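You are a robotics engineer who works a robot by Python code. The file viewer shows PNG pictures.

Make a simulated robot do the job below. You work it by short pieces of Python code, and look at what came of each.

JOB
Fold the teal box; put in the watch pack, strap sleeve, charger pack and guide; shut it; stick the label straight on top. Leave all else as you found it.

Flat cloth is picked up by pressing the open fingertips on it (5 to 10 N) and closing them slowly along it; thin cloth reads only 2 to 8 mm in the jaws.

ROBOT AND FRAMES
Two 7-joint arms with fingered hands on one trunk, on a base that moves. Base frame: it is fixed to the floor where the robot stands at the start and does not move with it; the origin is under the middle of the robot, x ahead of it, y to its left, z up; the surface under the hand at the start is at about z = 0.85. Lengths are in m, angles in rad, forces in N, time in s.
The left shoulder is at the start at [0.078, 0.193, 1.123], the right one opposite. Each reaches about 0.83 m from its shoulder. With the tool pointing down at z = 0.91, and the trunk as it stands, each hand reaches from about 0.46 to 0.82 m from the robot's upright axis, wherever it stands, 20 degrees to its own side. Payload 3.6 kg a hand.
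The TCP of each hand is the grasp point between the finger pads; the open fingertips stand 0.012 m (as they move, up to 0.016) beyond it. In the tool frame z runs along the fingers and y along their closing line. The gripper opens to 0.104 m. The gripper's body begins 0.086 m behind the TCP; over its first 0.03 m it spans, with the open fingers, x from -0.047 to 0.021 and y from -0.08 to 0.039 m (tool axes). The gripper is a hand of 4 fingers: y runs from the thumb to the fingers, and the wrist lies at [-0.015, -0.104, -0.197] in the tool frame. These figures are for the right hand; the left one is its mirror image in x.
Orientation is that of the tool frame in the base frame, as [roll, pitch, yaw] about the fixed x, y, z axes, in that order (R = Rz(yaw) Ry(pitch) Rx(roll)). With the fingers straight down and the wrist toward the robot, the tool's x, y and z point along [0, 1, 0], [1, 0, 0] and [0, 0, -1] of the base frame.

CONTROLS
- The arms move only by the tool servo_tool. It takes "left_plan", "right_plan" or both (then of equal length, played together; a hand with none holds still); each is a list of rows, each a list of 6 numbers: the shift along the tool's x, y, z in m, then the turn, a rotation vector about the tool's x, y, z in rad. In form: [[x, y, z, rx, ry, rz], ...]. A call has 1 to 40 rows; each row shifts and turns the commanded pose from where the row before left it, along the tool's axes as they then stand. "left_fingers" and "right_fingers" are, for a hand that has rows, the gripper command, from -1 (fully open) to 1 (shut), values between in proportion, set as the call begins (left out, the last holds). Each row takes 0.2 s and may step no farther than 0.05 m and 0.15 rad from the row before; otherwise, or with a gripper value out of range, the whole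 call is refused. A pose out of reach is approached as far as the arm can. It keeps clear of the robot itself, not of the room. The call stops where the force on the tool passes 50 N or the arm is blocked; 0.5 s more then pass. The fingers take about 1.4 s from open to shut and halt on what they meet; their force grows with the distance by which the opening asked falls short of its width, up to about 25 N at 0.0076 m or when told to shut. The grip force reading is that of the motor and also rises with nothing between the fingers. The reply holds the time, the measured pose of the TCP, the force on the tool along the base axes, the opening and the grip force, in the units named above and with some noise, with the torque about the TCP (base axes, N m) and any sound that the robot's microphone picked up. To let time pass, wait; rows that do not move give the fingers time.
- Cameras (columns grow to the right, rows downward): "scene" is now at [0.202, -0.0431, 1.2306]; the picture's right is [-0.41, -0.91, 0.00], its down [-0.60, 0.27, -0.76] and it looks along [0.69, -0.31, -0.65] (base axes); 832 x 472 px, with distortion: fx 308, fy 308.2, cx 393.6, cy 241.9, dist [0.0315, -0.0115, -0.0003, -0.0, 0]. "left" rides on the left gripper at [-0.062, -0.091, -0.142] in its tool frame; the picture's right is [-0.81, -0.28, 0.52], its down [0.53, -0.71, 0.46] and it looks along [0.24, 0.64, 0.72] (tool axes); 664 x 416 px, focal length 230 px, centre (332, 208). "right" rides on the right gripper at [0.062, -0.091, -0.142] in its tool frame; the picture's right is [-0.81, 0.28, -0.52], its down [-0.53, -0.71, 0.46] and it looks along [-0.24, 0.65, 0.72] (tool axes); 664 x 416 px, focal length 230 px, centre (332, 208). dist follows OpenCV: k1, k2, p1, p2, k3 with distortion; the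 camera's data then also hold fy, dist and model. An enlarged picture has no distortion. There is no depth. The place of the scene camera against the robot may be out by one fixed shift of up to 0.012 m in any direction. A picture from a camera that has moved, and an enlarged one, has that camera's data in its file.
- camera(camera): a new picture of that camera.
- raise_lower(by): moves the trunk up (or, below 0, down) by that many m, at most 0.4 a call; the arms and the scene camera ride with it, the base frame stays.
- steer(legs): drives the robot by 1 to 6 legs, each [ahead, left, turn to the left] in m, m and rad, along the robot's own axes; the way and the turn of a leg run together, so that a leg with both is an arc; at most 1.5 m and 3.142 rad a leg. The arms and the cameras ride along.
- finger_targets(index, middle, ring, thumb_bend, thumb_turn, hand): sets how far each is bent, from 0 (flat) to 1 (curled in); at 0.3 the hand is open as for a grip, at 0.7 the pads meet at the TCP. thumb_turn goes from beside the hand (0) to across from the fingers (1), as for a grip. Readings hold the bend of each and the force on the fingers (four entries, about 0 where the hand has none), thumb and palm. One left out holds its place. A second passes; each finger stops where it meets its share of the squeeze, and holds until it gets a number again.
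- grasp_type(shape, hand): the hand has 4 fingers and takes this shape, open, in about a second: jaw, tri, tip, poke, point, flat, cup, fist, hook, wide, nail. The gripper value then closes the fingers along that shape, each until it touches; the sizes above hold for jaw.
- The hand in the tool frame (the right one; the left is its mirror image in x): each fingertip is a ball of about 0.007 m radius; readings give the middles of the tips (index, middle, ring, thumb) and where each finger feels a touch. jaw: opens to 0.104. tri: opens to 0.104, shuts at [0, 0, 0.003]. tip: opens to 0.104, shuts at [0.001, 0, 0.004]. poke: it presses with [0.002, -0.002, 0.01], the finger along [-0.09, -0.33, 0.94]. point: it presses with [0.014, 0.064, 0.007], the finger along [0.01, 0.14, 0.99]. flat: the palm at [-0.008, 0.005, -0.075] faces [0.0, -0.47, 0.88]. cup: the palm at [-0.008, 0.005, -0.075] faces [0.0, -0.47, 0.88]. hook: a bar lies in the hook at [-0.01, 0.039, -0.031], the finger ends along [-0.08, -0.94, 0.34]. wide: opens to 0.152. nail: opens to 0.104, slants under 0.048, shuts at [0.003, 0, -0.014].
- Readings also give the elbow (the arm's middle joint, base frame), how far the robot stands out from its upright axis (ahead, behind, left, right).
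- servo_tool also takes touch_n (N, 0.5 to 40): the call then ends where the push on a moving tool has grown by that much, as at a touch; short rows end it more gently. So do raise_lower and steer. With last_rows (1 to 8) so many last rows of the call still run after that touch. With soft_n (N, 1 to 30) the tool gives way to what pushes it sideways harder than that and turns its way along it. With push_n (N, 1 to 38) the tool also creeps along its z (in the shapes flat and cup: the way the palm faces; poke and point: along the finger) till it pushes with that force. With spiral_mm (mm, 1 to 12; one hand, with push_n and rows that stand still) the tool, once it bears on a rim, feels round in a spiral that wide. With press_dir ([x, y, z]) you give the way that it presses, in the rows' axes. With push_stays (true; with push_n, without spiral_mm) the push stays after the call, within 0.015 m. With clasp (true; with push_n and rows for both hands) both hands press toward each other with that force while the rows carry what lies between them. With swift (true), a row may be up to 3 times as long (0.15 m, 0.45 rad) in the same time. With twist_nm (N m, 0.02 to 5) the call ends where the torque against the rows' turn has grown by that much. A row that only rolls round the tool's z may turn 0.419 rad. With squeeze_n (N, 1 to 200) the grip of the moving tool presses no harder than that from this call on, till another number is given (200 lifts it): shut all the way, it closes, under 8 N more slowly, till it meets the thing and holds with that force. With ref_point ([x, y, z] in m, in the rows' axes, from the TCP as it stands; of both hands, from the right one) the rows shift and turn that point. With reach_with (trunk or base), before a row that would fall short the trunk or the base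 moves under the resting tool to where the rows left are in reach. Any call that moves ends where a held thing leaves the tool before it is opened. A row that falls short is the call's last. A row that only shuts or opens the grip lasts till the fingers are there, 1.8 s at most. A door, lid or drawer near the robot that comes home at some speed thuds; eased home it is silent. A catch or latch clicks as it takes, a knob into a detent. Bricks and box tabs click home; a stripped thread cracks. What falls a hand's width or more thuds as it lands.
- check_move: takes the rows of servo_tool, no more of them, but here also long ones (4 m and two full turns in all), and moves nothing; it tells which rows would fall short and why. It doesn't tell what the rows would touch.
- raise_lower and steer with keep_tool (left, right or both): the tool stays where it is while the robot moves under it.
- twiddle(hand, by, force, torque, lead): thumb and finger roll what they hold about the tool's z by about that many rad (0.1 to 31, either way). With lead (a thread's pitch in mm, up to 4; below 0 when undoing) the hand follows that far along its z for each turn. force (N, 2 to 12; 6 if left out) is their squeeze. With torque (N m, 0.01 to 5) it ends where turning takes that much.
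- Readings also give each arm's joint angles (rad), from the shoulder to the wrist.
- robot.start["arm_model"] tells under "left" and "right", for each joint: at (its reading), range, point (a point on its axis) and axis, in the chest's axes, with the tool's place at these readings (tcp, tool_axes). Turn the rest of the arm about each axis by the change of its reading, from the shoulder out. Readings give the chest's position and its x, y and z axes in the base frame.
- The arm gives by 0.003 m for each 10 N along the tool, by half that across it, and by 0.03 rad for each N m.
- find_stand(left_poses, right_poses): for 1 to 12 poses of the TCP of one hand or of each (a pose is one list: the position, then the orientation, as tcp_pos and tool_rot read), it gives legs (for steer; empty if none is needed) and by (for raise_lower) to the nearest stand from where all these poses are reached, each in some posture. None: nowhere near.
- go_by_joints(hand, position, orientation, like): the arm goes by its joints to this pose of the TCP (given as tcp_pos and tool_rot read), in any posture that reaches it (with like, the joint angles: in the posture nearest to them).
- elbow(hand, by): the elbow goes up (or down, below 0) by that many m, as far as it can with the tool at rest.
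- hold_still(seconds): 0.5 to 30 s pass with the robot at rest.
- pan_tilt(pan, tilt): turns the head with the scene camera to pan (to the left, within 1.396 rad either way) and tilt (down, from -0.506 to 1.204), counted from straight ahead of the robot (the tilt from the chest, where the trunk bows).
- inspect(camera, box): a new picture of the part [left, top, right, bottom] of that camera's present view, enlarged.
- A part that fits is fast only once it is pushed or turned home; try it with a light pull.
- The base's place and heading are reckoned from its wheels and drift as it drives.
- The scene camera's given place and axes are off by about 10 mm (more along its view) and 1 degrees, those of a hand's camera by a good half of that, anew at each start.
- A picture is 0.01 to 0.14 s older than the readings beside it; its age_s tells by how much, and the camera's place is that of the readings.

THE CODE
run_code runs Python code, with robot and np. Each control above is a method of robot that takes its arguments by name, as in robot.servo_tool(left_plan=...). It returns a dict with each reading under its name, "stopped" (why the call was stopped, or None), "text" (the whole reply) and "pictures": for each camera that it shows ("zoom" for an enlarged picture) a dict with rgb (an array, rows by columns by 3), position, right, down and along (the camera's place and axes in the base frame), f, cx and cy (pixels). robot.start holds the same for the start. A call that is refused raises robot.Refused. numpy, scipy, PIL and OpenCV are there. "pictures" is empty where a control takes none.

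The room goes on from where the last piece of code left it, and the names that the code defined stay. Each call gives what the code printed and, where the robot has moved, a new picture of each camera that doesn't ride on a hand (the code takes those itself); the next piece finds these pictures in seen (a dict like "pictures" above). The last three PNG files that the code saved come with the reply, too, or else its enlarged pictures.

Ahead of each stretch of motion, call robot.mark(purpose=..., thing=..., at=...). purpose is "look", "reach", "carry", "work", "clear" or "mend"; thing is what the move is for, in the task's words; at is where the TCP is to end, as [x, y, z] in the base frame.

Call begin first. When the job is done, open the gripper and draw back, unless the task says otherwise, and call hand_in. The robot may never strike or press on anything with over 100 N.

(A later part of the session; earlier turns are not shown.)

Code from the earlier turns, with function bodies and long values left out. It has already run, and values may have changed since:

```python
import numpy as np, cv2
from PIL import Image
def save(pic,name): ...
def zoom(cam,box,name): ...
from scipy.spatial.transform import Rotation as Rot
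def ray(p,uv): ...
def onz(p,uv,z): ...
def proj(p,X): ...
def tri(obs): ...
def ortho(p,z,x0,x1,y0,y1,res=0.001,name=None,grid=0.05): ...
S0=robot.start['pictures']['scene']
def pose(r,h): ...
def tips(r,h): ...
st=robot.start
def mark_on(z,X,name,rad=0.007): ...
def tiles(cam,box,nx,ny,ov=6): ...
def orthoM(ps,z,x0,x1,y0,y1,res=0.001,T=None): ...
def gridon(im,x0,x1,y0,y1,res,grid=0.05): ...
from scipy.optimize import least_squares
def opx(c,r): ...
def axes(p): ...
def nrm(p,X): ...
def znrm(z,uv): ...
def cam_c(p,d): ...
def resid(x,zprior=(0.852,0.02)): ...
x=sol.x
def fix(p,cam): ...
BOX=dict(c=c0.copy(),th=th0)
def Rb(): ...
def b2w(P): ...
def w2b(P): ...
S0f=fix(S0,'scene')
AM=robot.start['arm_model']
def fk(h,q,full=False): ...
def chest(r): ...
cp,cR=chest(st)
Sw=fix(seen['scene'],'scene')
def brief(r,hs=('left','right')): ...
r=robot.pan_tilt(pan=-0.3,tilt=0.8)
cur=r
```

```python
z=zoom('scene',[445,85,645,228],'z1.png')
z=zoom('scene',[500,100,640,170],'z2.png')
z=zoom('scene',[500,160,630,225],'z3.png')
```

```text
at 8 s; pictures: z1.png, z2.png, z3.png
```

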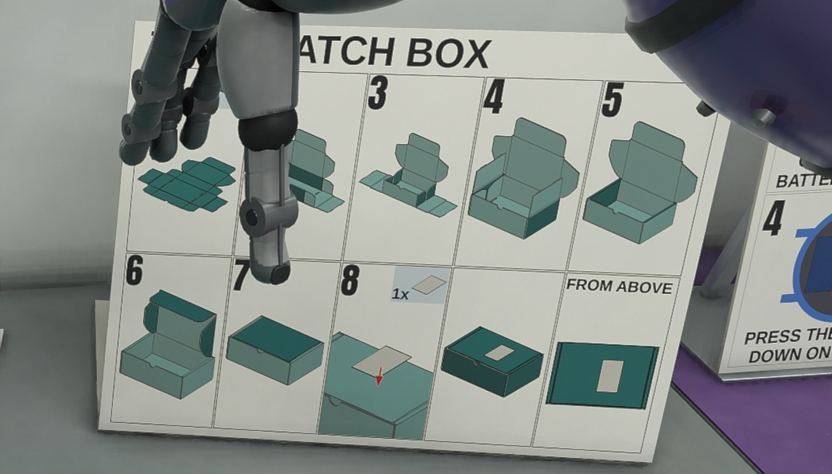

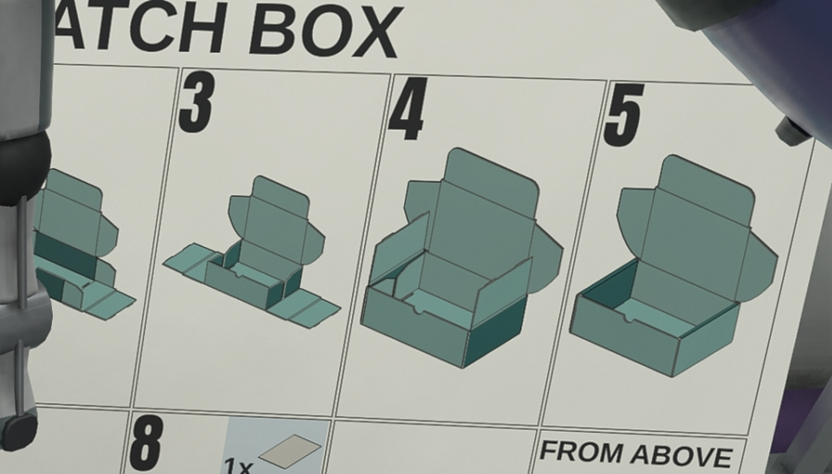

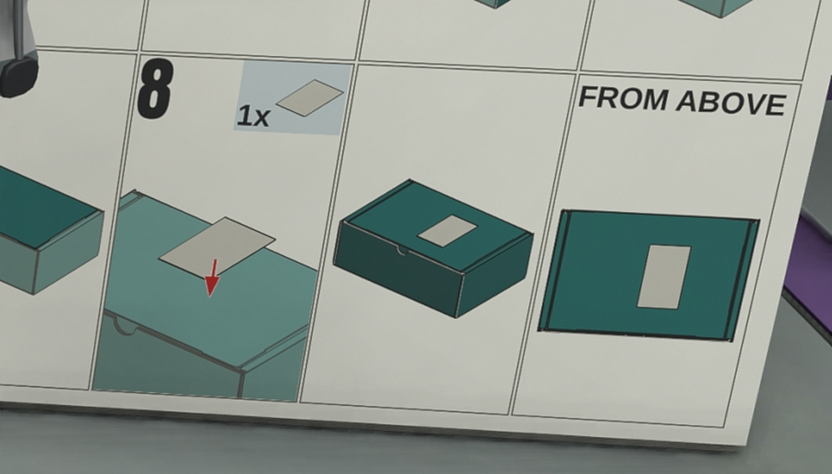

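```python
H=cv2.getPerspectiveTransform(np.float32([(563,210),(760,220),(732,342),(538,331)]),np.float32([(0.0775,0.119),(0.0775,-0.119),(-0.0775,-0.119),(-0.0775,0.119)]))
print(cv2.perspectiveTransform(np.float32([[(651,244),(691,246),(678,310),(637,306)]]),H))
Z1=zoom('scene',[440,105,540,180],'z1.png'); mark_on(fix(Z1,'scene'),tips(cur,'right'),'z1.png')
Z2=zoom('scene',[140,175,250,250],'z2.png'); mark_on(fix(Z2,'scene'),tips(cur,'left'),'z2.png')
Z3=zoom('right',[265,290,365,360],'z3.png'); mark_on(fix(Z3,'right'),tips(cur,'right'),'z3.png')
```

```text
[[[ 0.0406  0.0044]
  [ 0.0407 -0.044 ]
  [-0.0407 -0.0454]
  [-0.0385  0.0051]]]
at 8 s; pictures: z1.png, z2.png, z3.png
```

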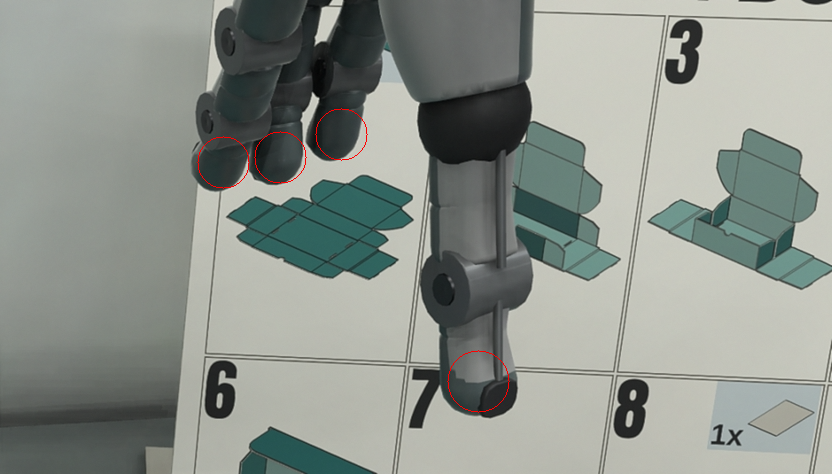

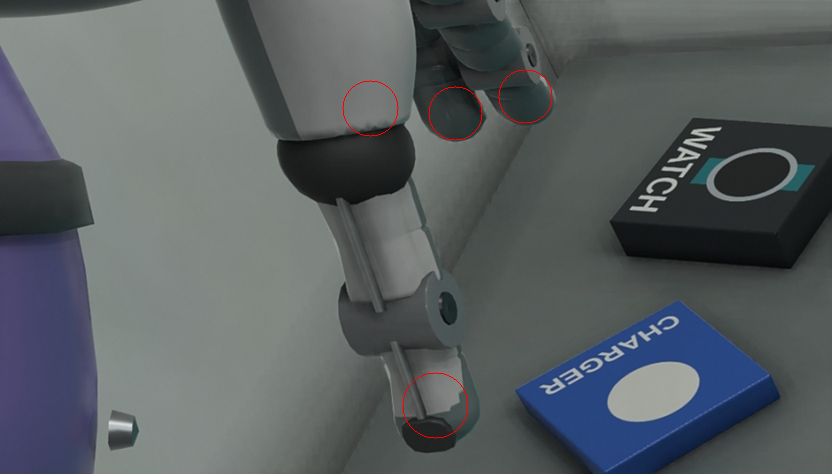

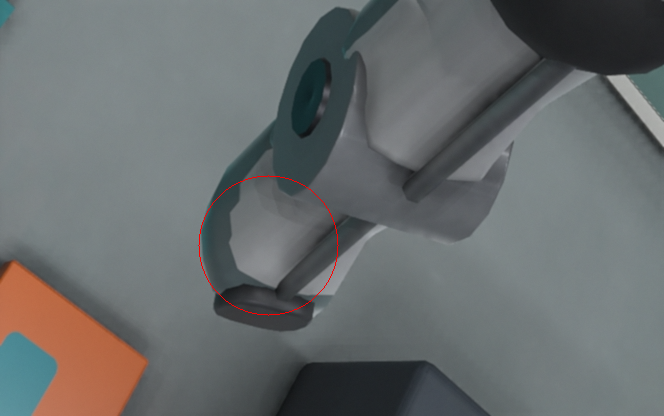

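```python
from scipy.spatial.transform import Slerp
D=np.radians
R00=np.array([[0,1,0],[1,0,0],[0,0,-1.]])
def ori(yaw=0,pitch=0,roll=0):
    "tool orientation in the box frame; pitch>0: fingers point ahead; roll>0: fingers point to the left"
    return (Rot.from_euler('z',D(yaw))*Rot.from_euler('x',D(roll))*Rot.from_euler('y',-D(pitch))).as_matrix()@R00
def bpose(r,h):
    p,R=pose(r,h); return w2b(p),Rb().T@R
def at(pt,R,off=(0,0,0)): return (np.array(pt,float)-R@np.array(off,float),R)
def dense(P0,way,step=0.03,ang=0.1,n=None):
    W=[P0]+list(way); cost=[max(np.linalg.norm(b[0]-a[0])/step,Rot.from_matrix(a[1].T@b[1]).magnitude()/ang,1e-6) for a,b in zip(W[:-1],W[1:])]
    ks=[max(1,int(np.ceil(c-1e-6))) for c in cost]
    if n is not None:
        while sum(ks)<n: ks[int(np.argmax([c/k for c,k in zip(cost,ks)]))]+=1
    out=[]
    for (a,b),k in zip(zip(W[:-1],W[1:]),ks):
        rv=Rot.from_matrix(a[1].T@b[1]).as_rotvec()
        for i in range(1,k+1): out.append((a[0]+(b[0]-a[0])*i/k,a[1]@Rot.from_rotvec(rv*i/k).as_matrix()))
    return out
def rows(P0,Ps):
    out=[];p,R=P0
    for q,S in Ps:
        out.append([float(v) for v in np.r_[R.T@(q-p),Rot.from_matrix(R.T@S).as_rotvec()]]);p,R=q,S
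    return out
def plan(left=None,right=None,step=0.03,ang=0.1,start=None):
    W=dict(left=left,right=right); W={h:w for h,w in W.items() if w is not None}
    P0={h:(start[h] if start and h in start else bpose(cur,h)) for h in W}
    n=max(len(dense(P0[h],W[h],step,ang)) for h in W)
    return P0,{h:dense(P0[h],W[h],step,ang,n) for h in W}
def iksim(h,Ps,q=None):
    cp,cR=chest(cur); q=np.array(cur[h+'_joint angles'] if q is None else q,float); rg=np.array(AM[h]['range']); out=[]
    for p,R in Ps:
        pc=cR.T@(b2w(p)-cp); Rc=cR.T@Rb()@R
        for it in range(25):
            t,Rt,pts,axs=fk(h,q,True)
            e=np.r_[pc-t,0.3*Rot.from_matrix(Rc@Rt.T).as_rotvec()]
            if np.linalg.norm(e)<3e-4: break
            J=np.vstack([np.cross(axs,t-pts).T,0.3*axs.T])
            w=np.clip(np.minimum(q-rg[:,0],rg[:,1]-q)/0.3,0.05,1)
            dq=w*(J.T@np.linalg.solve((J*w)@J.T+1e-4*np.eye(6),e)); q=np.clip(q+dq*min(1,0.3/np.abs(dq).max()),rg[:,0],rg[:,1])
        out.append((q.copy(),w2b(pts@cR.T+cp),np.linalg.norm(e)))
    return out
def check(left=None,right=None,step=0.03,ang=0.1,start=None):
    P0,Ps=plan(left,right,step,ang)
    for h in Ps:
        s=iksim(h,Ps[h]); el=np.array([a[1][3] for a in s])
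        print(h,len(Ps[h]),'rows; sim q',np.round(s[-1][0],2),'err',round(max(a[2] for a in s),4),'elbow end',np.round(el[-1],3),'v range',np.round([el[:,1].min(),el[:,1].max()],3),'min w',round(el[:,2].min(),3),'wrist',np.round(s[-1][1][5],3))
    P0,Ps=plan(left,right,0.1,0.3)
    print(robot.check_move(**{h+'_plan':rows(P0[h],Ps[h]) for h in Ps})['text'].split('fingertips')[0])
CMD={}
def go(left=None,right=None,step=0.03,ang=0.1,start=None,hold=0,quiet=False,**kw):
    global cur
    P0,Ps=plan(left,right,step,ang,start)
    rw={h:rows(P0[h],Ps[h])+[[0.]*6]*hold for h in Ps}; n=len(next(iter(rw.values())))
    for i in range(0,n,40):
        r=robot.servo_tool(**{h+'_plan':rw[h][i:i+40] for h in rw},**kw); cur=r
        if r['stopped']: break
    for h in Ps: CMD[h]=Ps[h][-1]
    if not quiet: brief(r,list(Ps))
    return r
def mark(purpose,thing,p): robot.mark(purpose=purpose,thing=thing,at=[float(v) for v in b2w(p)])
def btips(h,r=None): return w2b(tips(r or cur,h))
Lh=(np.array([0.02,0.10,0.04]),ori(-70,0))
for yaw,pit in((0,15),(0,30),(15,30)):
    check(left=[Lh],right=[(np.array([-0.15,-0.08,0.05]),ori(yaw,pit))])
print(cur['text'])
```

```text
left 15 rows; sim q [ 1.3   0.08 -0.39  0.43  1.03 -1.34 -1.47] err 0.0001 elbow end [-0.28   0.157  0.3  ] v range [0.157 0.196] min w 0.224 wrist [-0.002  0.203  0.237]
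right 15 rows; sim q [ 1.6   0.34 -2.2   2.13 -2.86  1.73 -0.83] err 0.0003 elbow end [-0.171 -0.313  0.352] v range [-0.505 -0.313] min w 0.292 wrist [-0.302 -0.095  0.213]
every row is in reach
left 
left 15 rows; sim q [ 1.3   0.08 -0.39  0.43  1.03 -1.34 -1.47] err 0.0001 elbow end [-0.28   0.157  0.3  ] v range [0.157 0.196] min w 0.224 wrist [-0.002  0.203  0.237]
right 15 rows; sim q [ 1.67  0.06 -2.49  2.07 -2.86  1.93 -0.48] err 0.0003 elbow end [-0.174 -0.232  0.363] v range [-0.509 -0.232] min w 0.31 wrist [-0.339 -0.095  0.169]
every row is in reach
left 
left 15 rows; sim q [ 1.3   0.08 -0.39  0.43  1.03 -1.34 -1.47] err 0.0001 elbow end [-0.28   0.157  0.3  ] v range [0.157 0.196] min w 0.224 wrist [-0.002  0.203  0.237]
right 15 rows; sim q [ 1.82 -0.02 -2.57  2.17 -2.86  1.77 -0.37] err 0.0564 elbow end [-0.173 -0.207  0.408] v range [-0.514 -0.207] min w 0.315 wrist [-0.339 -0.103  0.195]
right hand would fall short: row 3, 4, 5 (row 3: joint 5 at its end (1 is at the shoulder); short by 0.023 m and 0.035 rad; another posture of the arm reaches the last pose; with reach_with the robot looks for a place from which the rows are in reach)
left 
time_s: 7.8
left_tcp_pos: [0.5634, 0.0463, 1.1009]
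left_tool_rot: [3.142, 0.001, 1.57]
left_ft_force: [-1.2, 0.0, -0.2]
left_wrist_torque: [0.0, 0.01, 0.01]
left_finger_gap: 0.1036
left_grip_force: 0.0
left_shape: jaw
left_bend: [0.3, 0.3, 0.3, 0.3, 0.97]
left_finger forces: [0.1, 0.0, 0.1, 0.1, 0.0, 0.1]
left_fingertips: [[-0.0066, 0.0583, 0.0031], [0.0106, 0.0589, 0.0047], [0.0283, 0.0598, -0.0001], [-0.0002, -0.0589, 0.002]]
left_joint angles: [1.065, 0.195, -0.284, 1.742, 0.244, -1.847, 0.323]
left_elbow: [0.2744, 0.143, 1.0928]
right_tcp_pos: [0.5251, -0.3717, 1.1556]
right_tool_rot: [3.14, 0.001, 1.57]
right_ft_force: [1.4, -0.4, 0.4]
right_wrist_torque: [-0.03, 0.02, -0.02]
right_finger_gap: 0.1037
right_grip_force: 0.1
right_shape: jaw
right_bend: [0.3, 0.3, 0.3, 0.3, 0.97]
right_finger forces: [0.0, 0.0, 0.1, 0.0, 0.0, 0.0]
right_fingertips: [[0.006, 0.0581, 0.0028], [-0.0107, 0.0582, 0.004], [-0.0281, 0.0587, 0.0003], [0.0005, -0.0589, 0.0023]]
right_joint angles: [1.45, 1.004, -0.86, 1.843, -2.087, 1.503, -2.473]
right_elbow: [0.2079, -0.5446, 1.2337]
trunk travel left (down, up): [-0.506, 0.031]
robot x, y, heading: [-0.0009, -0.1005, -0.001]
stands out: [0.639, 0.26, 0.307, 0.521]
chest position: [0.0091, -0.1001, 1.2878]
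chest axes: [[0.9695, 0.0002, -0.245], [-0.0002, 1.0, 0.0], [0.245, 0.0, 0.9695]]
head pan, tilt: [-0.298, 0.799]
at 8 s; pictures: scene
```

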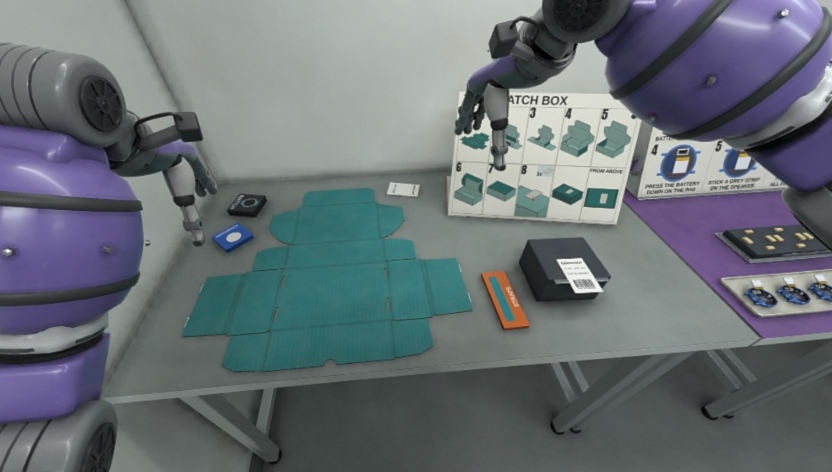

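```python
def bfk(h,q):
    cp,cR=chest(cur); t,R,pts,axs=fk(h,q,True); return w2b(cR@t+cp),Rb().T@cR@R,w2b(pts@cR.T+cp)
Rh=(np.array([0.02,-0.10,0.16]),ori(70,0))
for q0 in([1.1,0.5,0.3,1.3,-0.5,-1.5,0.8],[1.1,0.8,-0.2,1.3,0.0,-1.5,1.2],[1.2,0.9,-0.6,1.4,0.3,-1.5,1.5]):
    P=dense(bfk('right',q0)[:2],[Rh]); s=iksim('right',P,q0)[-1]; print(np.round(s[0],2),s[1][3],s[1][5],s[2])
qg=s[0]; qa=np.array(cur['right_joint angles'])
for t in np.linspace(0,1,9):
    p,R,pts=bfk('right',qa+(qg-qa)*t); print(np.round(p,3),np.round(R[:,2],2),np.round(pts[3],2),np.round(pts[5],2))
for pit in(0,15,30): check(left=[(np.array([-0.15,0.07,0.02]),ori(0,pit))])
```

```text
[ 0.98  0.21 -0.22  1.46  0.8  -1.64 -0.64] [-0.2392 -0.3025  0.225 ] [-0.0016 -0.2032  0.3572] 5.68736717822739e-06
[ 1.14  0.51 -0.69  1.46  1.17 -1.34 -0.44] [-0.2167 -0.3786  0.2747] [-0.0016 -0.2032  0.3572] 5.351016256256702e-06
[ 1.29  0.63 -0.97  1.46  1.34 -1.16 -0.38] [-0.2058 -0.4036  0.3127] [-0.0016 -0.2032  0.3572] 3.878630171603572e-06
[ 0.029 -0.266  0.304] [-0. -0. -1.] [-0.24 -0.5   0.38] [-0.07 -0.3   0.5 ]
[-0.007 -0.14   0.329] [-0.24  0.57 -0.78] [-0.24 -0.49  0.38] [-0.06 -0.29  0.49]
[-0.028 -0.065  0.413] [-0.4   0.9  -0.19] [-0.23 -0.48  0.37] [-0.04 -0.28  0.47]
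[ 0.004 -0.055  0.503] [-0.22  0.84  0.49] [-0.22 -0.47  0.36] [-0.03 -0.27  0.45]
[ 0.083 -0.089  0.535] [0.28 0.5  0.82] [-0.22 -0.46  0.35] [-0.02 -0.26  0.43]
[ 0.165 -0.13   0.478] [0.81 0.12 0.57] [-0.21 -0.44  0.34] [-0.02 -0.24  0.42]
[ 0.192 -0.146  0.356] [ 0.99 -0.09 -0.09] [-0.21 -0.43  0.33] [-0.01 -0.23  0.4 ]
[ 0.138 -0.129  0.229] [ 0.67 -0.09 -0.74] [-0.21 -0.42  0.32] [-0.01 -0.22  0.38]
[ 0.02 -0.1   0.16] [-0.  0. -1.] [-0.21 -0.4   0.31] [-0.   -0.2   0.36]
left 10 rows; sim q [ 0.34  0.29 -0.43  2.02  0.11 -1.35  0.32] err 0.0 elbow end [-0.519  0.169  0.134] v range [0.169 0.184] min w 0.134 wrist [-0.254  0.085  0.217]
every row is in reach
left 
left 10 rows; sim q [ 0.15  0.32 -0.42  2.08 -0.04 -0.99  0.38] err 0.0 elbow end [-0.574  0.168  0.132] v range [0.168 0.184] min w 0.132 wrist [-0.302  0.085  0.184]
every row is in reach
left 
left 10 rows; sim q [-0.01  0.29 -0.36  2.04 -0.25 -0.57  0.45] err 0.0 elbow end [-0.621  0.149  0.134] v range [0.149 0.185] min w 0.132 wrist [-0.339  0.085  0.139]
every row is in reach
left
at 8 s; pictures: scene
```

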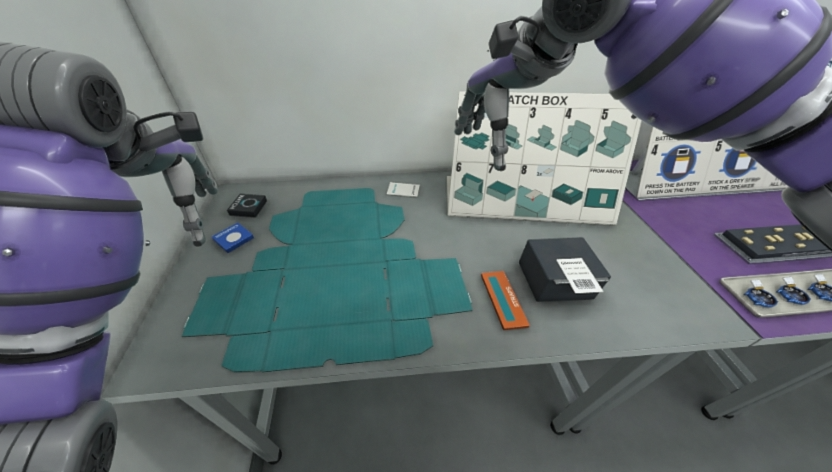

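```python
HW=0.0008
def hinge(p,ax,a):
    R=Rot.from_rotvec(np.array(ax,float)*D(a)).as_matrix(); p=np.array([p[0],p[1],HW]); T=np.eye(4);T[:3,:3]=R;T[:3,3]=p-R@p; return T
def boxmodel(A):
    g=lambda k:A.get(k,0.); P={}
    def add(n,T,poly): P[n]=(np.c_[np.array(poly,float),np.full(len(poly),HW),np.ones(len(poly))]@T.T)[:,:3]
    I=np.eye(4); add('base',I,[(-.0765,-.118),(.0765,-.118),(.0765,.118),(-.0765,.118)])
    Tf=hinge((-.0765,0),(0,1,0),g('F')); Tb=hinge((.0765,0),(0,-1,0),g('B'))
    add('F',Tf,[(-.0765,-.115),(-.155,-.115),(-.155,-.011),(-.1445,0),(-.155,.011),(-.155,.115),(-.0765,.115)])
    add('B',Tb,[(.0765,-.115),(.155,-.115),(.155,.115),(.0765,.115)])
    Tl=Tb@hinge((.155,0),(0,-1,0),g('lid')); add('lid',Tl,[(.155,-.1075),(.304,-.1075),(.304,.1075),(.155,.1075)])
    add('flap',Tl@hinge((.304,0),(0,-1,0),g('flap')),[(.304,-.102),(.358,-.102),(.371,-.095),(.376,-.082),(.376,.082),(.371,.095),(.358,.102),(.304,.102)])
    for s,n in((1,'L'),(-1,'R')):
        for e,T,m in((-1,Tf,'F'),(1,Tb,'B')):
            add('e'+m+n,T@hinge((0,s*.115),(s,0,0),g('e'+m+n)),[(e*u,s*v) for u,v in[(.0797,.115),(.0797,.183),(.083,.187),(.137,.187),(.149,.163),(.153,.115)]])
        add('w'+n,Tl@hinge((0,s*.1075),(s,0,0),g('w'+n)),[(u,s*v) for u,v in[(.156,.1075),(.159,.121),(.167,.136),(.187,.155),(.22,.176),(.273,.176),(.297,.1075)]])
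        To=hinge((0,s*.118),(s,0,0),g('o'+n)); add('o'+n,To,[(-.078,s*.118),(.078,s*.118),(.078,s*.197),(-.078,s*.197)])
        Tt=To@hinge((0,s*.197),(s,0,0),g('t'+n)); Ti=Tt@hinge((0,s*.2035),(s,0,0),g('i'+n))
        add('i'+n,Ti,[(u,s*v) for u,v in[(-.0738,.2035),(-.071,.279),(-.054,.279),(-.052,.282),(-.029,.282),(-.027,.279),(.027,.279),(.029,.282),(.052,.282),(.054,.279),(.071,.279),(.0738,.2035)]])
        for e in(-1,1): add('s%d%s'%(e,n),I,[(e*.025,s*.1095),(e*.056,s*.1095),(e*.056,s*.114),(e*.025,s*.114)])
    return P
ANG={}
def overlay(p,A=None,name=None,only=None,tp=True,col=(255,255,0)):
    im=np.ascontiguousarray(np.asarray(p['rgb']).astype(np.uint8)).copy()
    for n,poly in boxmodel(ANG if A is None else A).items():
        if only and n not in only: continue
        pts=np.concatenate([np.linspace(a,b,8) for a,b in zip(poly,np.roll(poly,-1,0))]); X=b2w(pts)
        ok=(X-p['position'])@p['along']>0.02
        uv=proj(p,X)
        for i in range(len(uv)-1):
            if ok[i] and ok[i+1] and np.abs(uv[i:i+2]).max()<4000: cv2.line(im,tuple(int(v) for v in np.round(uv[i]*8)),tuple(int(v) for v in np.round(uv[i+1]*8)),col,1,cv2.LINE_AA,3)
    if tp:
        for h in('left','right'):
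            X=tips(cur,h)
            for x_,uv in zip(X,proj(p,X)):
                d=(x_-p['position'])@p['along']
                if d>0.02 and np.abs(uv).max()<4000: cv2.circle(im,(int(round(uv[0])),int(round(uv[1]))),max(2,int(p['f']*0.007/d)),(255,0,0),1)
    if name: Image.fromarray(im).save(name)
    return im
def cam(c): return fix(robot.camera(camera=c)['pictures'][c],c)
def zm(c,box): return fix(robot.inspect(camera=c,box=[int(v) for v in box])['pictures']['zoom'],c)
def zat(c,pt,half=0.1):
    "enlargement round a point of the box frame"
    p=robot.camera(camera=c)['pictures'][c]; q=fix(p,c); X=b2w(pt); uv=proj(q,X)[0]; d=(X-q['position'])@q['along']
    H_,W_=p['rgb'].shape[:2]; hw=min(W_/2,q['f']*half/d); hh=hw*H_/W_
    cx=np.clip(uv[0],hw,W_-hw);cy=np.clip(uv[1],hh,H_-hh)
    return zm(c,[cx-hw,cy-hh,cx+hw,cy+hh])
mark('reach','teal box front wall',(-0.145,0.07,0.04))
cur=robot.grasp_type(shape='nail',hand='left')
r=go(left=[(np.array([-0.145,0.07,0.04]),ori(0,10))],step=0.035,left_fingers=0.3)
print(cur['left_fingertips'],cur['left_bend'])
Zs=zat('scene',(0,0,0),0.34); overlay(Zs,name='z1.png')
Zt=zat('scene',(-0.145,0.07,0.05),0.07); overlay(Zt,name='z2.png')
Zh=zat('left',(-0.14,0.07,0.03),0.09); overlay(Zh,name='z3.png')
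```

```text
left tcp(b) [-0.1446  0.0698  0.0398] F(b) [ 0.3 -1.1 -1.1] gap 0.037 ff [0.0, 0.0, 0.1, 0.0, 0.0, 0.0] elbow(b) [-0.541  0.188  0.137] q [0.276, 0.368, -0.469, 2.105, 0.04, -1.178, 0.421]
[[-0.0018, 0.0258, -0.0137], [0.0086, -0.0044, -0.0473], [0.0256, -0.007, -0.0549], [-0.0011, -0.0262, -0.0145]] [0.66, 0.93, 0.95, 0.44, 1.0]
at 11 s; pictures: scene, z1.png, z2.png, z3.png
```

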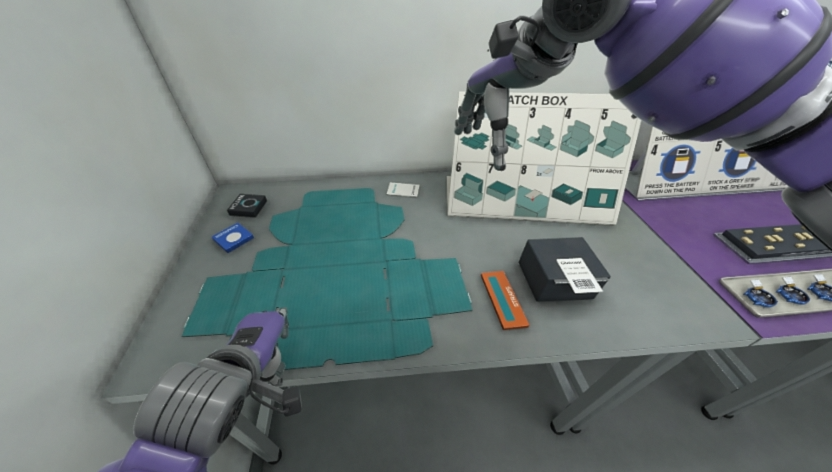

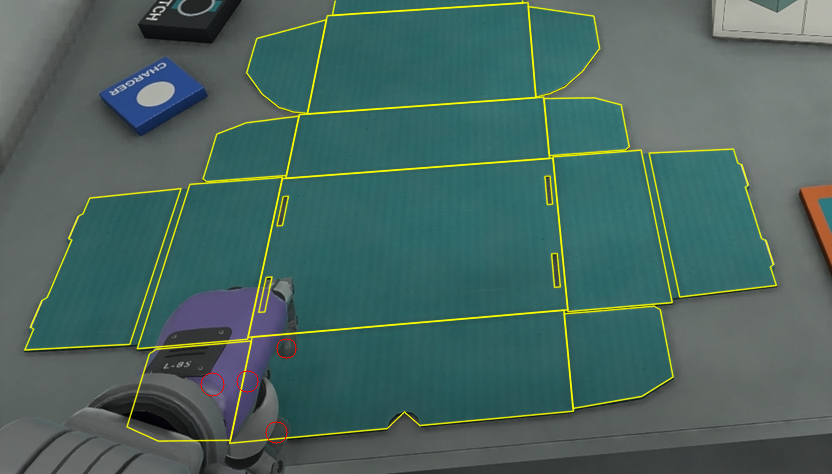

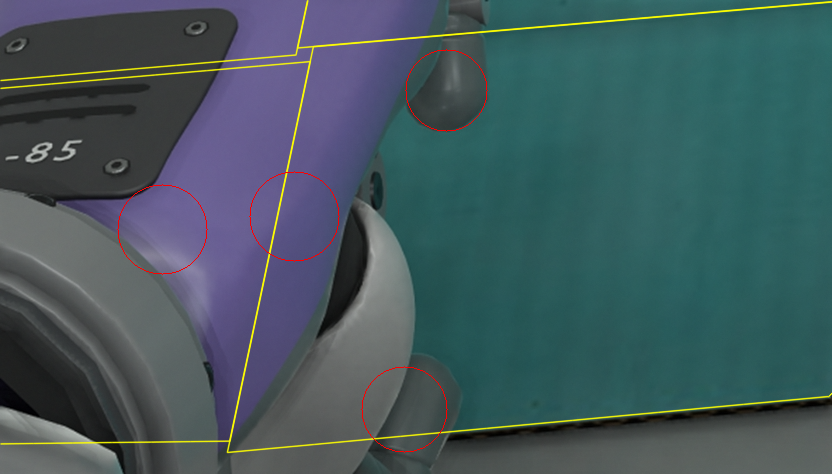

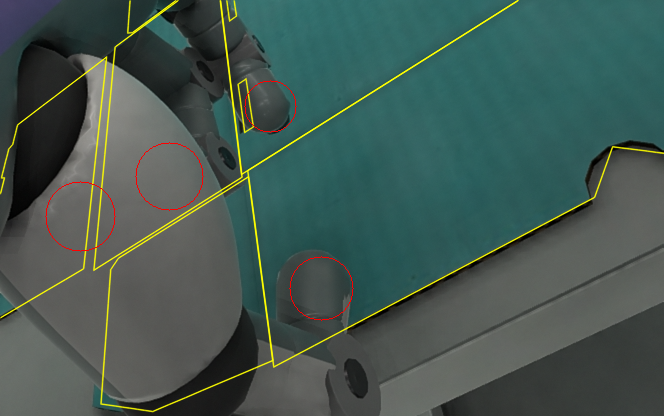

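```python
def wpose(P): return [float(v) for v in b2w(P[0])],[float(v) for v in Rot.from_matrix(Rb()@P[1]).as_euler('xyz')]
Rh=(np.array([0.02,-0.10,0.16]),ori(70,0))
p_,o_=wpose(Rh)
mark('reach','teal box base',Rh[0])
try:
    r=robot.go_by_joints(hand='right',position=p_,orientation=o_,like=[1.14,0.51,-0.69,1.46,1.17,-1.34,-0.44]); cur=r; brief(r); print(r['time_s'])
except robot.Refused as e: print('refused',e)
```

```text
left tcp(b) [-0.1444  0.0697  0.0394] F(b) [ 0.3 -0.  -0.2] gap 0.037 ff [0.1, 0.1, 0.0, 0.0, 0.0, 0.1] elbow(b) [-0.541  0.188  0.137] q [0.276, 0.367, -0.469, 2.103, 0.042, -1.178, 0.421]
right tcp(b) [ 0.0195 -0.1     0.1617] F(b) [ 0.7  1.  -0.1] gap 0.1037 ff [0.0, 0.0, 0.1, 0.1, 0.0, 0.1] elbow(b) [-0.218 -0.379  0.273] q [1.136, 0.508, -0.675, 1.457, 1.166, -1.344, -0.445]
15.8
at 16 s; pictures: scene
```

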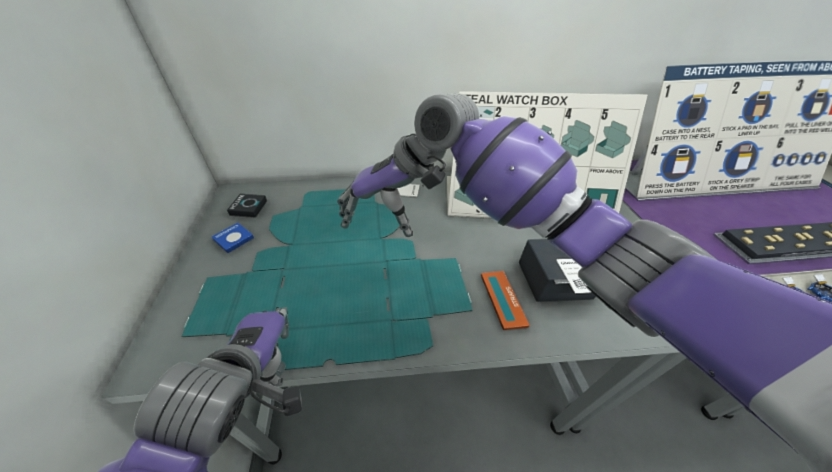

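```python
mark('reach','teal box base',(0.015,-0.10,0.012))
r=go(right=[(np.array([0.015,-0.10,0.018]),ori(80,0))],step=0.03)
mark('work','hold the teal box base down',(0.015,-0.10,0.012))
r=robot.servo_tool(right_plan=[[0]*6]*5,push_n=6,push_stays=True); cur=r; print(r['text']); brief(r); print(btips('right'))
Zr_=cam('right'); overlay(Zr_,name='z1.png')
```

```text
right tcp(b) [ 0.0171 -0.1013  0.0146] F(b) [-0.2 -0.   0.5] gap 0.1037 ff [0.1, 0.3, 0.0, 0.1, 0.0, 0.1] elbow(b) [-0.235 -0.348  0.237] q [1.005, 0.398, -0.714, 1.098, 1.23, -1.141, -0.923]
time_s: 18.6
left_tcp_pos: [0.426, -0.0066, 0.8893]
left_tool_rot: [2.966, 0.002, 1.36]
left_ft_force: [-0.3, 0.7, 0.3]
left_mean force: [-0.07, 0.03, -0.16]
left_wrist_torque: [0.0, 0.02, -0.02]
left_finger_gap: 0.037
left_grip_force: 0.1
left_shape: nail
left_bend: [0.66, 0.93, 0.95, 0.44, 1.0]
left_finger forces: [0.0, 0.0, 0.0, 0.0, 0.0, 0.0]
left_fingertips: [[-0.0018, 0.0258, -0.0137], [0.0086, -0.0044, -0.0473], [0.0256, -0.007, -0.0549], [-0.0011, -0.0262, -0.0145]]
left_joint angles: [0.276, 0.367, -0.469, 2.103, 0.042, -1.178, 0.421]
left_elbow: [0.0645, 0.1924, 0.99]
right_tcp_pos: [0.5483, -0.2074, 0.864]
right_tool_rot: [3.134, 0.001, 2.751]
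right_ft_force: [-2.2, -1.2, 6.7]
right_mean force: [-0.56, -0.99, 4.65]
right_still pressing with: 6
right_wrist_torque: [0.33, -0.21, 0.02]
right_finger_gap: 0.1033
right_grip_force: 0.0
right_shape: jaw
right_bend: [0.3, 0.3, 0.3, 0.3, 0.97]
right_finger forces: [0.0, 6.4, 0.0, 0.0, 0.0, 0.0]
right_fingertips: [[0.006, 0.0581, 0.0028], [-0.0107, 0.0582, 0.004], [-0.0279, 0.0607, -0.0006], [0.0005, -0.0589, 0.0023]]
right_touch: [-, [-0.0097, 0.0614, 0.0105], -, -]
right_joint angles: [1.002, 0.396, -0.712, 1.098, 1.23, -1.133, -0.93]
right_elbow: [0.2489, -0.3965, 1.082]
right joints allow a turn about the tool's z of: [2.793, -0.524]
trunk travel left (down, up): [-0.506, 0.031]
robot x, y, heading: [-0.0009, -0.1005, -0.001]
stands out: [0.609, 0.26, 0.362, 0.372]
chest position: [0.0074, -0.1016, 1.2877]
chest axes: [[0.9699, 0.0002, -0.2434], [-0.0002, 1.0, 0.0001], [0.2434, 0.0, 0.9699]]
head pan, tilt: [-0.298, 0.799]
left tcp(b) [-0.145   0.0695  0.0393] F(b) [-0.4  0.6  0.3] gap 0.037 ff [0.0, 0.0, 0.0, 0.0, 0.0, 0.0] elbow(b) [-0.54   0.188  0.14 ] q [0.276, 0.367, -0.469, 2.103, 0.042, -1.178, 0.421]
right tcp(b) [ 0.0167 -0.1011  0.014 ] F(b) [-1.9 -1.6  6.7] gap 0.1033 ff [0.0, 6.4, 0.0, 0.0, 0.0, 0.0] elbow(b) [-0.236 -0.349  0.232] q [1.002, 0.396, -0.712, 1.098, 1.23, -1.133, -0.93]
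[[ 0.0212 -0.0429  0.0116]
 [ 0.0376 -0.0457  0.0105]
 [ 0.055  -0.0464  0.0151]
 [ 0.0058 -0.159   0.0113]]
at 19 s; pictures: scene, z1.png
```

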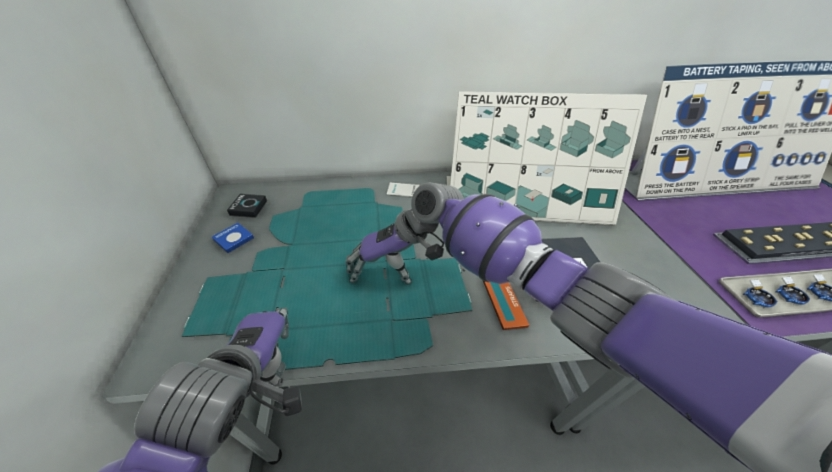

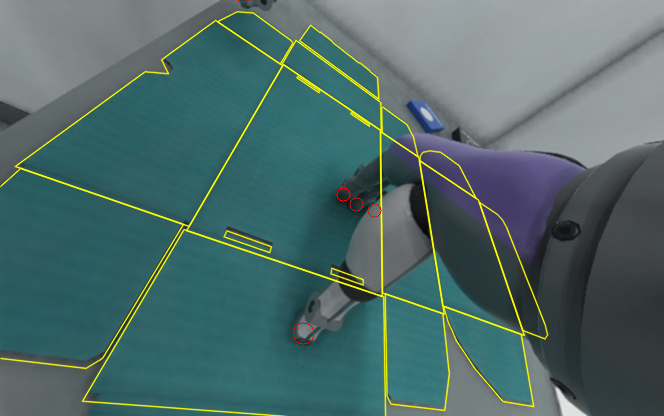

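```python
Zh2=zat('left',btips('left')[3]+np.array([-0.005,0,0.0]),0.045); overlay(Zh2,name='z1.png',only=['none'])
def toolx(p,uv,h,xplane):
    o,d=ray(p,uv); P,R=pose(cur,h); o=(o-P)@R; d=d@R; return o+d*(xplane-o[0])/d[0]
print(toolx(Zh,(353,384),'left',-0.0105),toolx(Zh,(206,70),'left',-0.011),toolx(Zh,(260,48),'left',-0.009))
Zs=zat('scene',(0.02,-0.1,0.05),0.13); overlay(Zs,name='z2.png',only=['none'])
```

```text
[-0.0105 -0.0516 -0.0339] [-0.011   0.005  -0.0574] [-0.009   0.0347 -0.0255]
at 19 s; pictures: z1.png, z2.png
```

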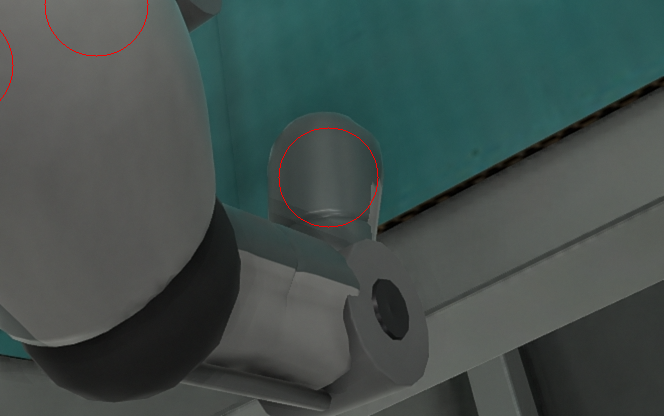

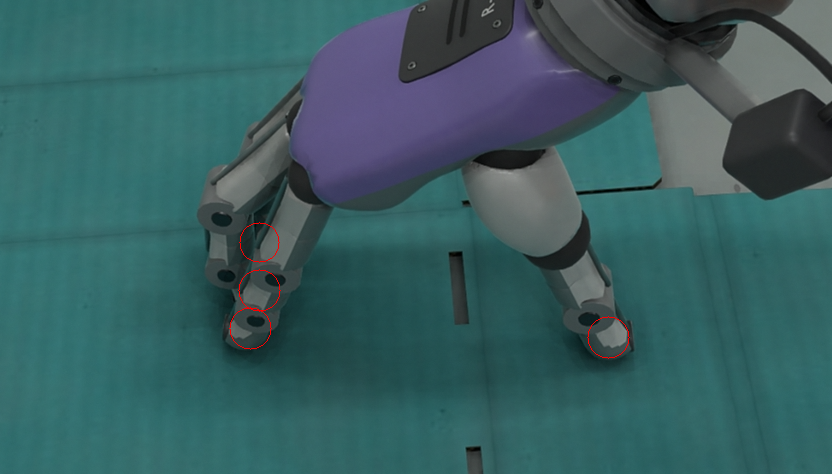

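```python
r=robot.servo_tool(right_plan=[[0,0,0,-0.012,0,0]]+[[0]*6]*2,push_n=7,push_stays=True); cur=r; brief(r,['right'])
TH=np.array(cur['left_fingertips'][3]); R10=ori(0,10)
mark('reach','teal box front wall',at((-0.1655,0.07,0.011),R10,TH)[0])
r=go(left=[at((-0.1655,0.07,0.017),R10,TH)],step=0.012)
r=robot.servo_tool(left_plan=[[0]*6]*4,push_n=2.5); cur=r; brief(r); print(btips('left')[[0,3]], r.get('left_touch'), r.get('left_mean force'), r.get('right_still pressing with'))
Zh=zat('left',btips('left')[3],0.05); overlay(Zh,name='z1.png',only=['none'])
```

```text
right tcp(b) [ 0.0165 -0.1017  0.0135] F(b) [-1.4 -1.8  5.7] gap 0.104 ff [0.0, 5.5, 0.0, 0.0, 0.7, 0.1] elbow(b) [-0.239 -0.35   0.233] q [0.993, 0.401, -0.705, 1.103, 1.241, -1.124, -0.941]
left tcp(b) [-0.1375  0.0702  0.0074] F(b) [ 0.6 -0.7  0.5] gap 0.037 ff [0.1, 0.1, 0.1, 0.0, 0.0, 0.1] elbow(b) [-0.547  0.181  0.138] q [0.264, 0.353, -0.48, 1.995, 0.019, -1.065, 0.421]
left tcp(b) [-0.138   0.0698  0.0039] F(b) [0.  0.  0.4] gap 0.037 ff [0.0, 0.0, 0.0, 0.0, 0.0, 0.0] elbow(b) [-0.546  0.182  0.136] q [0.262, 0.351, -0.48, 1.983, 0.016, -1.052, 0.422]
right tcp(b) [ 0.0153 -0.1016  0.0134] F(b) [-2.2 -2.7  7.9] gap 0.1021 ff [0.1, 6.4, 0.0, 0.0, 0.6, 0.0] elbow(b) [-0.239 -0.35   0.233] q [0.991, 0.4, -0.703, 1.101, 1.241, -1.122, -0.944]
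[[-0.1149  0.068   0.0219]
 [-0.1663  0.0686  0.0136]] None [0.07, 0.1, 0.11] 7
at 22 s; pictures: scene, z1.png
```

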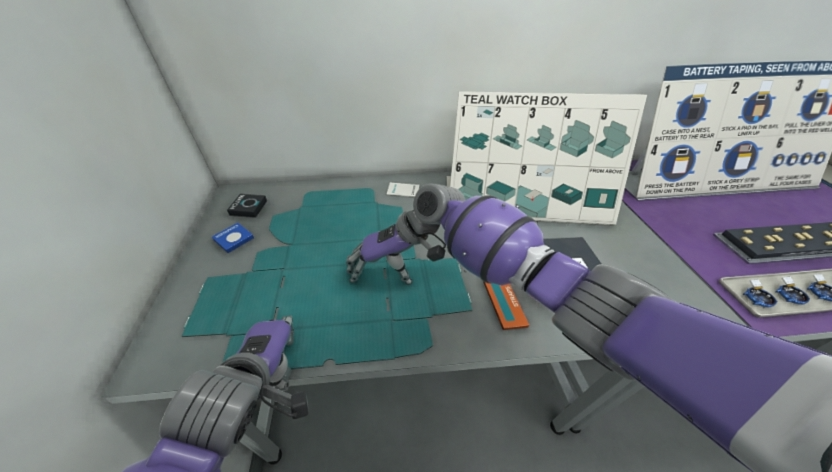

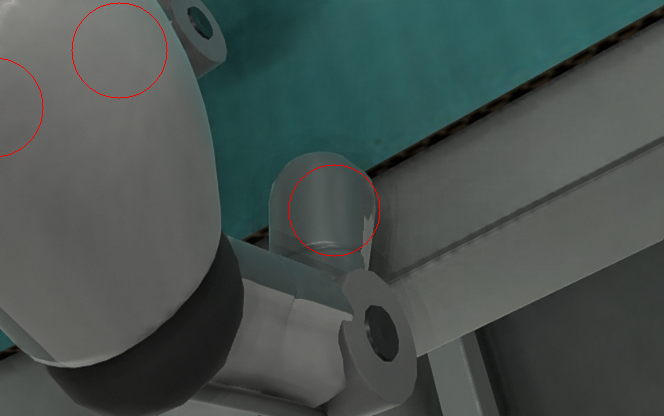

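```python
mark('work','teal box front wall',at((-0.148,0.07,0.010),R10,TH)[0])
r=robot.servo_tool(left_plan=[[0]*6]*6,push_n=2.5); cur=r; brief(r,['left']); print(btips('left')[[0,3]], r.get('left_touch'), r.get('left_mean force'))
p,R=bpose(cur,'left')
if r['left_finger forces'][3]>0.8 or max(r['left_finger forces'])>0.8:
    r=go(left=[(p+np.array([0.016,0,0]),R)],step=0.002,push_n=2.5); print(btips('left')[[0,3]], r.get('left_touch'))
Zh=zat('left',btips('left')[3],0.09); overlay(Zh,name='z1.png')
```

```text
left tcp(b) [-0.1373  0.0705 -0.0014] F(b) [ 0.1 -0.2  1. ] gap 0.0374 ff [0.2, 0.1, 0.0, 0.1, 0.9, 0.1] elbow(b) [-0.544  0.181  0.135] q [0.262, 0.347, -0.482, 1.96, 0.012, -1.033, 0.422]
[[-0.1143  0.0688  0.0166]
 [-0.1656  0.0694  0.0083]] [None, None, None, [0.0029, -0.0279, -0.0072]] [-0.02, 0.09, 0.3]
left tcp(b) [-0.122   0.0705 -0.0014] F(b) [-3.5  1.6  0.3] gap 0.0373 ff [0.0, 0.0, 0.1, 0.1, 5.1, 0.0] elbow(b) [-0.536  0.178  0.136] q [0.307, 0.33, -0.485, 1.915, 0.026, -1.035, 0.408]
[[-0.0989  0.0688  0.0165]
 [-0.1505  0.0697  0.0085]] [None, None, None, [0.0017, -0.0219, -0.0065]]
at 26 s; pictures: scene, z1.png
```

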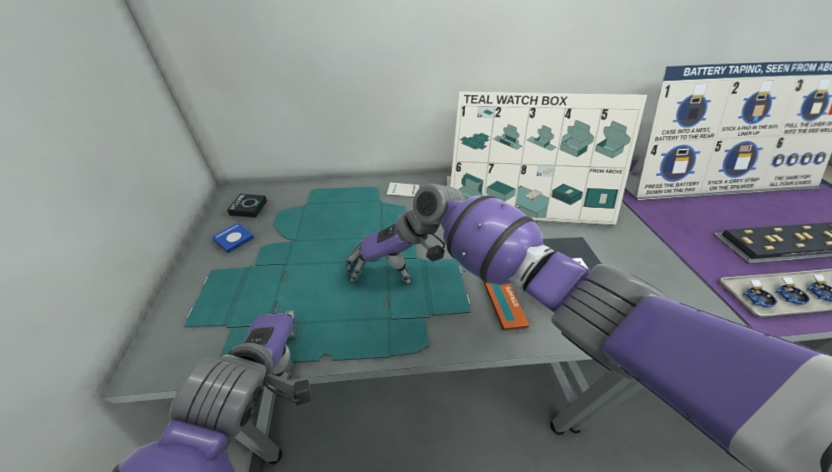

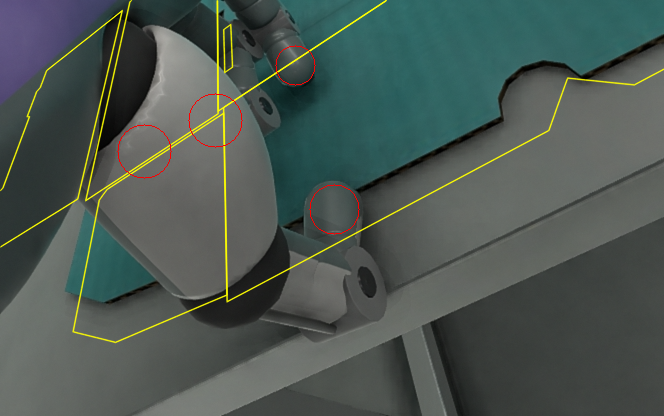

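```python
sol=least_squares(lambda x_:resid(x_,(0.853,0.0003)),x); x=sol.x; print(sol.cost,x[:19])
CAL=dict(scene=x[:6].copy(),left=x[6:12].copy(),right=x[12:18].copy())
ZT=0.851; HW=0.001
from scipy.ndimage import distance_transform_edt, map_coordinates
def edgemap(p):
    g=cv2.GaussianBlur(np.asarray(p['rgb']).astype(np.uint8),(0,0),1.0)
    e=cv2.Canny(g,20,45); return distance_transform_edt(e==0)
def tealedge(p):
    a=cv2.GaussianBlur(np.asarray(p['rgb']).astype(np.uint8),(0,0),0.8).astype(float)
    m=((a[...,1]-a[...,0])/(a[...,1]+8)>0.27)&(a[...,1]>35)&(np.abs(a[...,1]-a[...,2])<0.2*a[...,1])
    return distance_transform_edt(m)-distance_transform_edt(~m)
FREE={'F':[1,4],'flap':[0,2,3,4,6],'i':[0,1,5,9,10],'e':[2,3,4],'w':[1,2,3,4,5],'s':[0,1,2,3]}
def freepts(names,A):
    M=boxmodel(A); out=[]
    for n in names:
        ed=FREE.get(n,FREE.get(n[0])); poly=M[n]
        for i in ed:
            a,b=poly[i],poly[(i+1)%len(poly)]; k=max(2,int(np.linalg.norm(b-a)/0.006)); out.append(np.linspace(a,b,k+2)[1:-1])
    return np.concatenate(out)
SL=['s1L','s-1L','s1R','s-1R']
def fitpose(pics,names,A=None,init=(0,0,0),apply=True):
    P=freepts(names,A or ANG)+np.array([0,0,0.001]); E=[tealedge(p) for p in pics]
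    def res(d):
        X=b2w(P@Rot.from_euler('z',d[2]).as_matrix().T+np.r_[d[:2],0]); out=[]
        for p,e in zip(pics,E):
            uv=proj(p,X); dep=(X-p['position'])@p['along']
            ok=(uv[:,0]>2)&(uv[:,0]<e.shape[1]-3)&(uv[:,1]>2)&(uv[:,1]<e.shape[0]-3)&(dep>0.02)
            v=map_coordinates(e,[uv[:,1],uv[:,0]],order=1,mode='nearest')*dep/p['f']*1000
            out.append(np.where(ok,v,3.))
        return np.concatenate(out)
    d=np.array(init,float)
    for fs in(6,2,0.7): d=least_squares(res,d,loss='cauchy',f_scale=fs,x_scale=[.001,.001,.005],diff_step=None,jac=lambda d_:np.stack([(res(d_+e_)-res(d_-e_))/(2*e_.sum()) for e_ in np.diag([3e-4,3e-4,1e-3])],1)).x
    rr=res(d); print('fit du,dv,deg',np.round([d[0],d[1],np.degrees(d[2])],4),'inliers',int((np.abs(rr)<1).sum()),'of',len(rr))
    if apply: moved(*d)
    return d
def moved(du,dv,dth):
    BOX['c']=b2w([du,dv,0])[:2]; BOX['th']+=dth
ALL=['F','flap','iL','iR','eFL','eFR','eBL','eBR','wL','wR']+SL
Zs=zat('scene',(0.05,0,0),0.36)
fitpose([Zs],ALL,init=(0.003,0.003,-0.07)); print(BOX)
overlay(Zs,name='z1.png'); Zh=cam('left'); overlay(Zh,name='z2.png'); brief(cur); print(btips('left'),btips('right'))
Zs=zat('scene',btips('right')[3],0.02); save(Zs,'z3.png')
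```

```text
19.82492249894542 [-0.0152 -0.0037  0.0062  0.0186 -0.0071  0.0107 -0.0004 -0.0031  0.0087  0.003  -0.0034  0.0003  0.0005  0.0027  0.0025 -0.0024  0.0036  0.0009
  0.853 ]
fit du,dv,deg [ 0.0067  0.0008 -2.4498] inliers 266 of 359
{'c': array([ 0.5599, -0.1057]), 'th': np.float64(-0.25459632378956293)}
left tcp(b) [-0.1316  0.0642 -0.0024] F(b) [-3.6  1.4  0.3] gap 0.0373 ff [0.0, 0.0, 0.1, 0.1, 5.1, 0.0] elbow(b) [-0.549  0.154  0.135] q [0.307, 0.33, -0.485, 1.915, 0.026, -1.035, 0.408]
right tcp(b) [ 0.0152 -0.1007  0.0116] F(b) [0.6 0.4 5.1] gap 0.0992 ff [0.1, 4.6, 0.0, 0.1, 1.3, 0.0] elbow(b) [-0.232 -0.358  0.235] q [0.993, 0.398, -0.703, 1.098, 1.236, -1.121, -0.939]
[[-0.1084  0.0635  0.0155]
 [-0.1444  0.0724  0.0434]
 [-0.149   0.0892  0.0504]
 [-0.16    0.0622  0.0075]] [[ 0.0174 -0.0423  0.01  ]
 [ 0.0351 -0.0429  0.0086]
 [ 0.0513 -0.0445  0.0136]
 [ 0.0075 -0.1591  0.0079]]
at 26 s; pictures: z1.png, z2.png, z3.png
```

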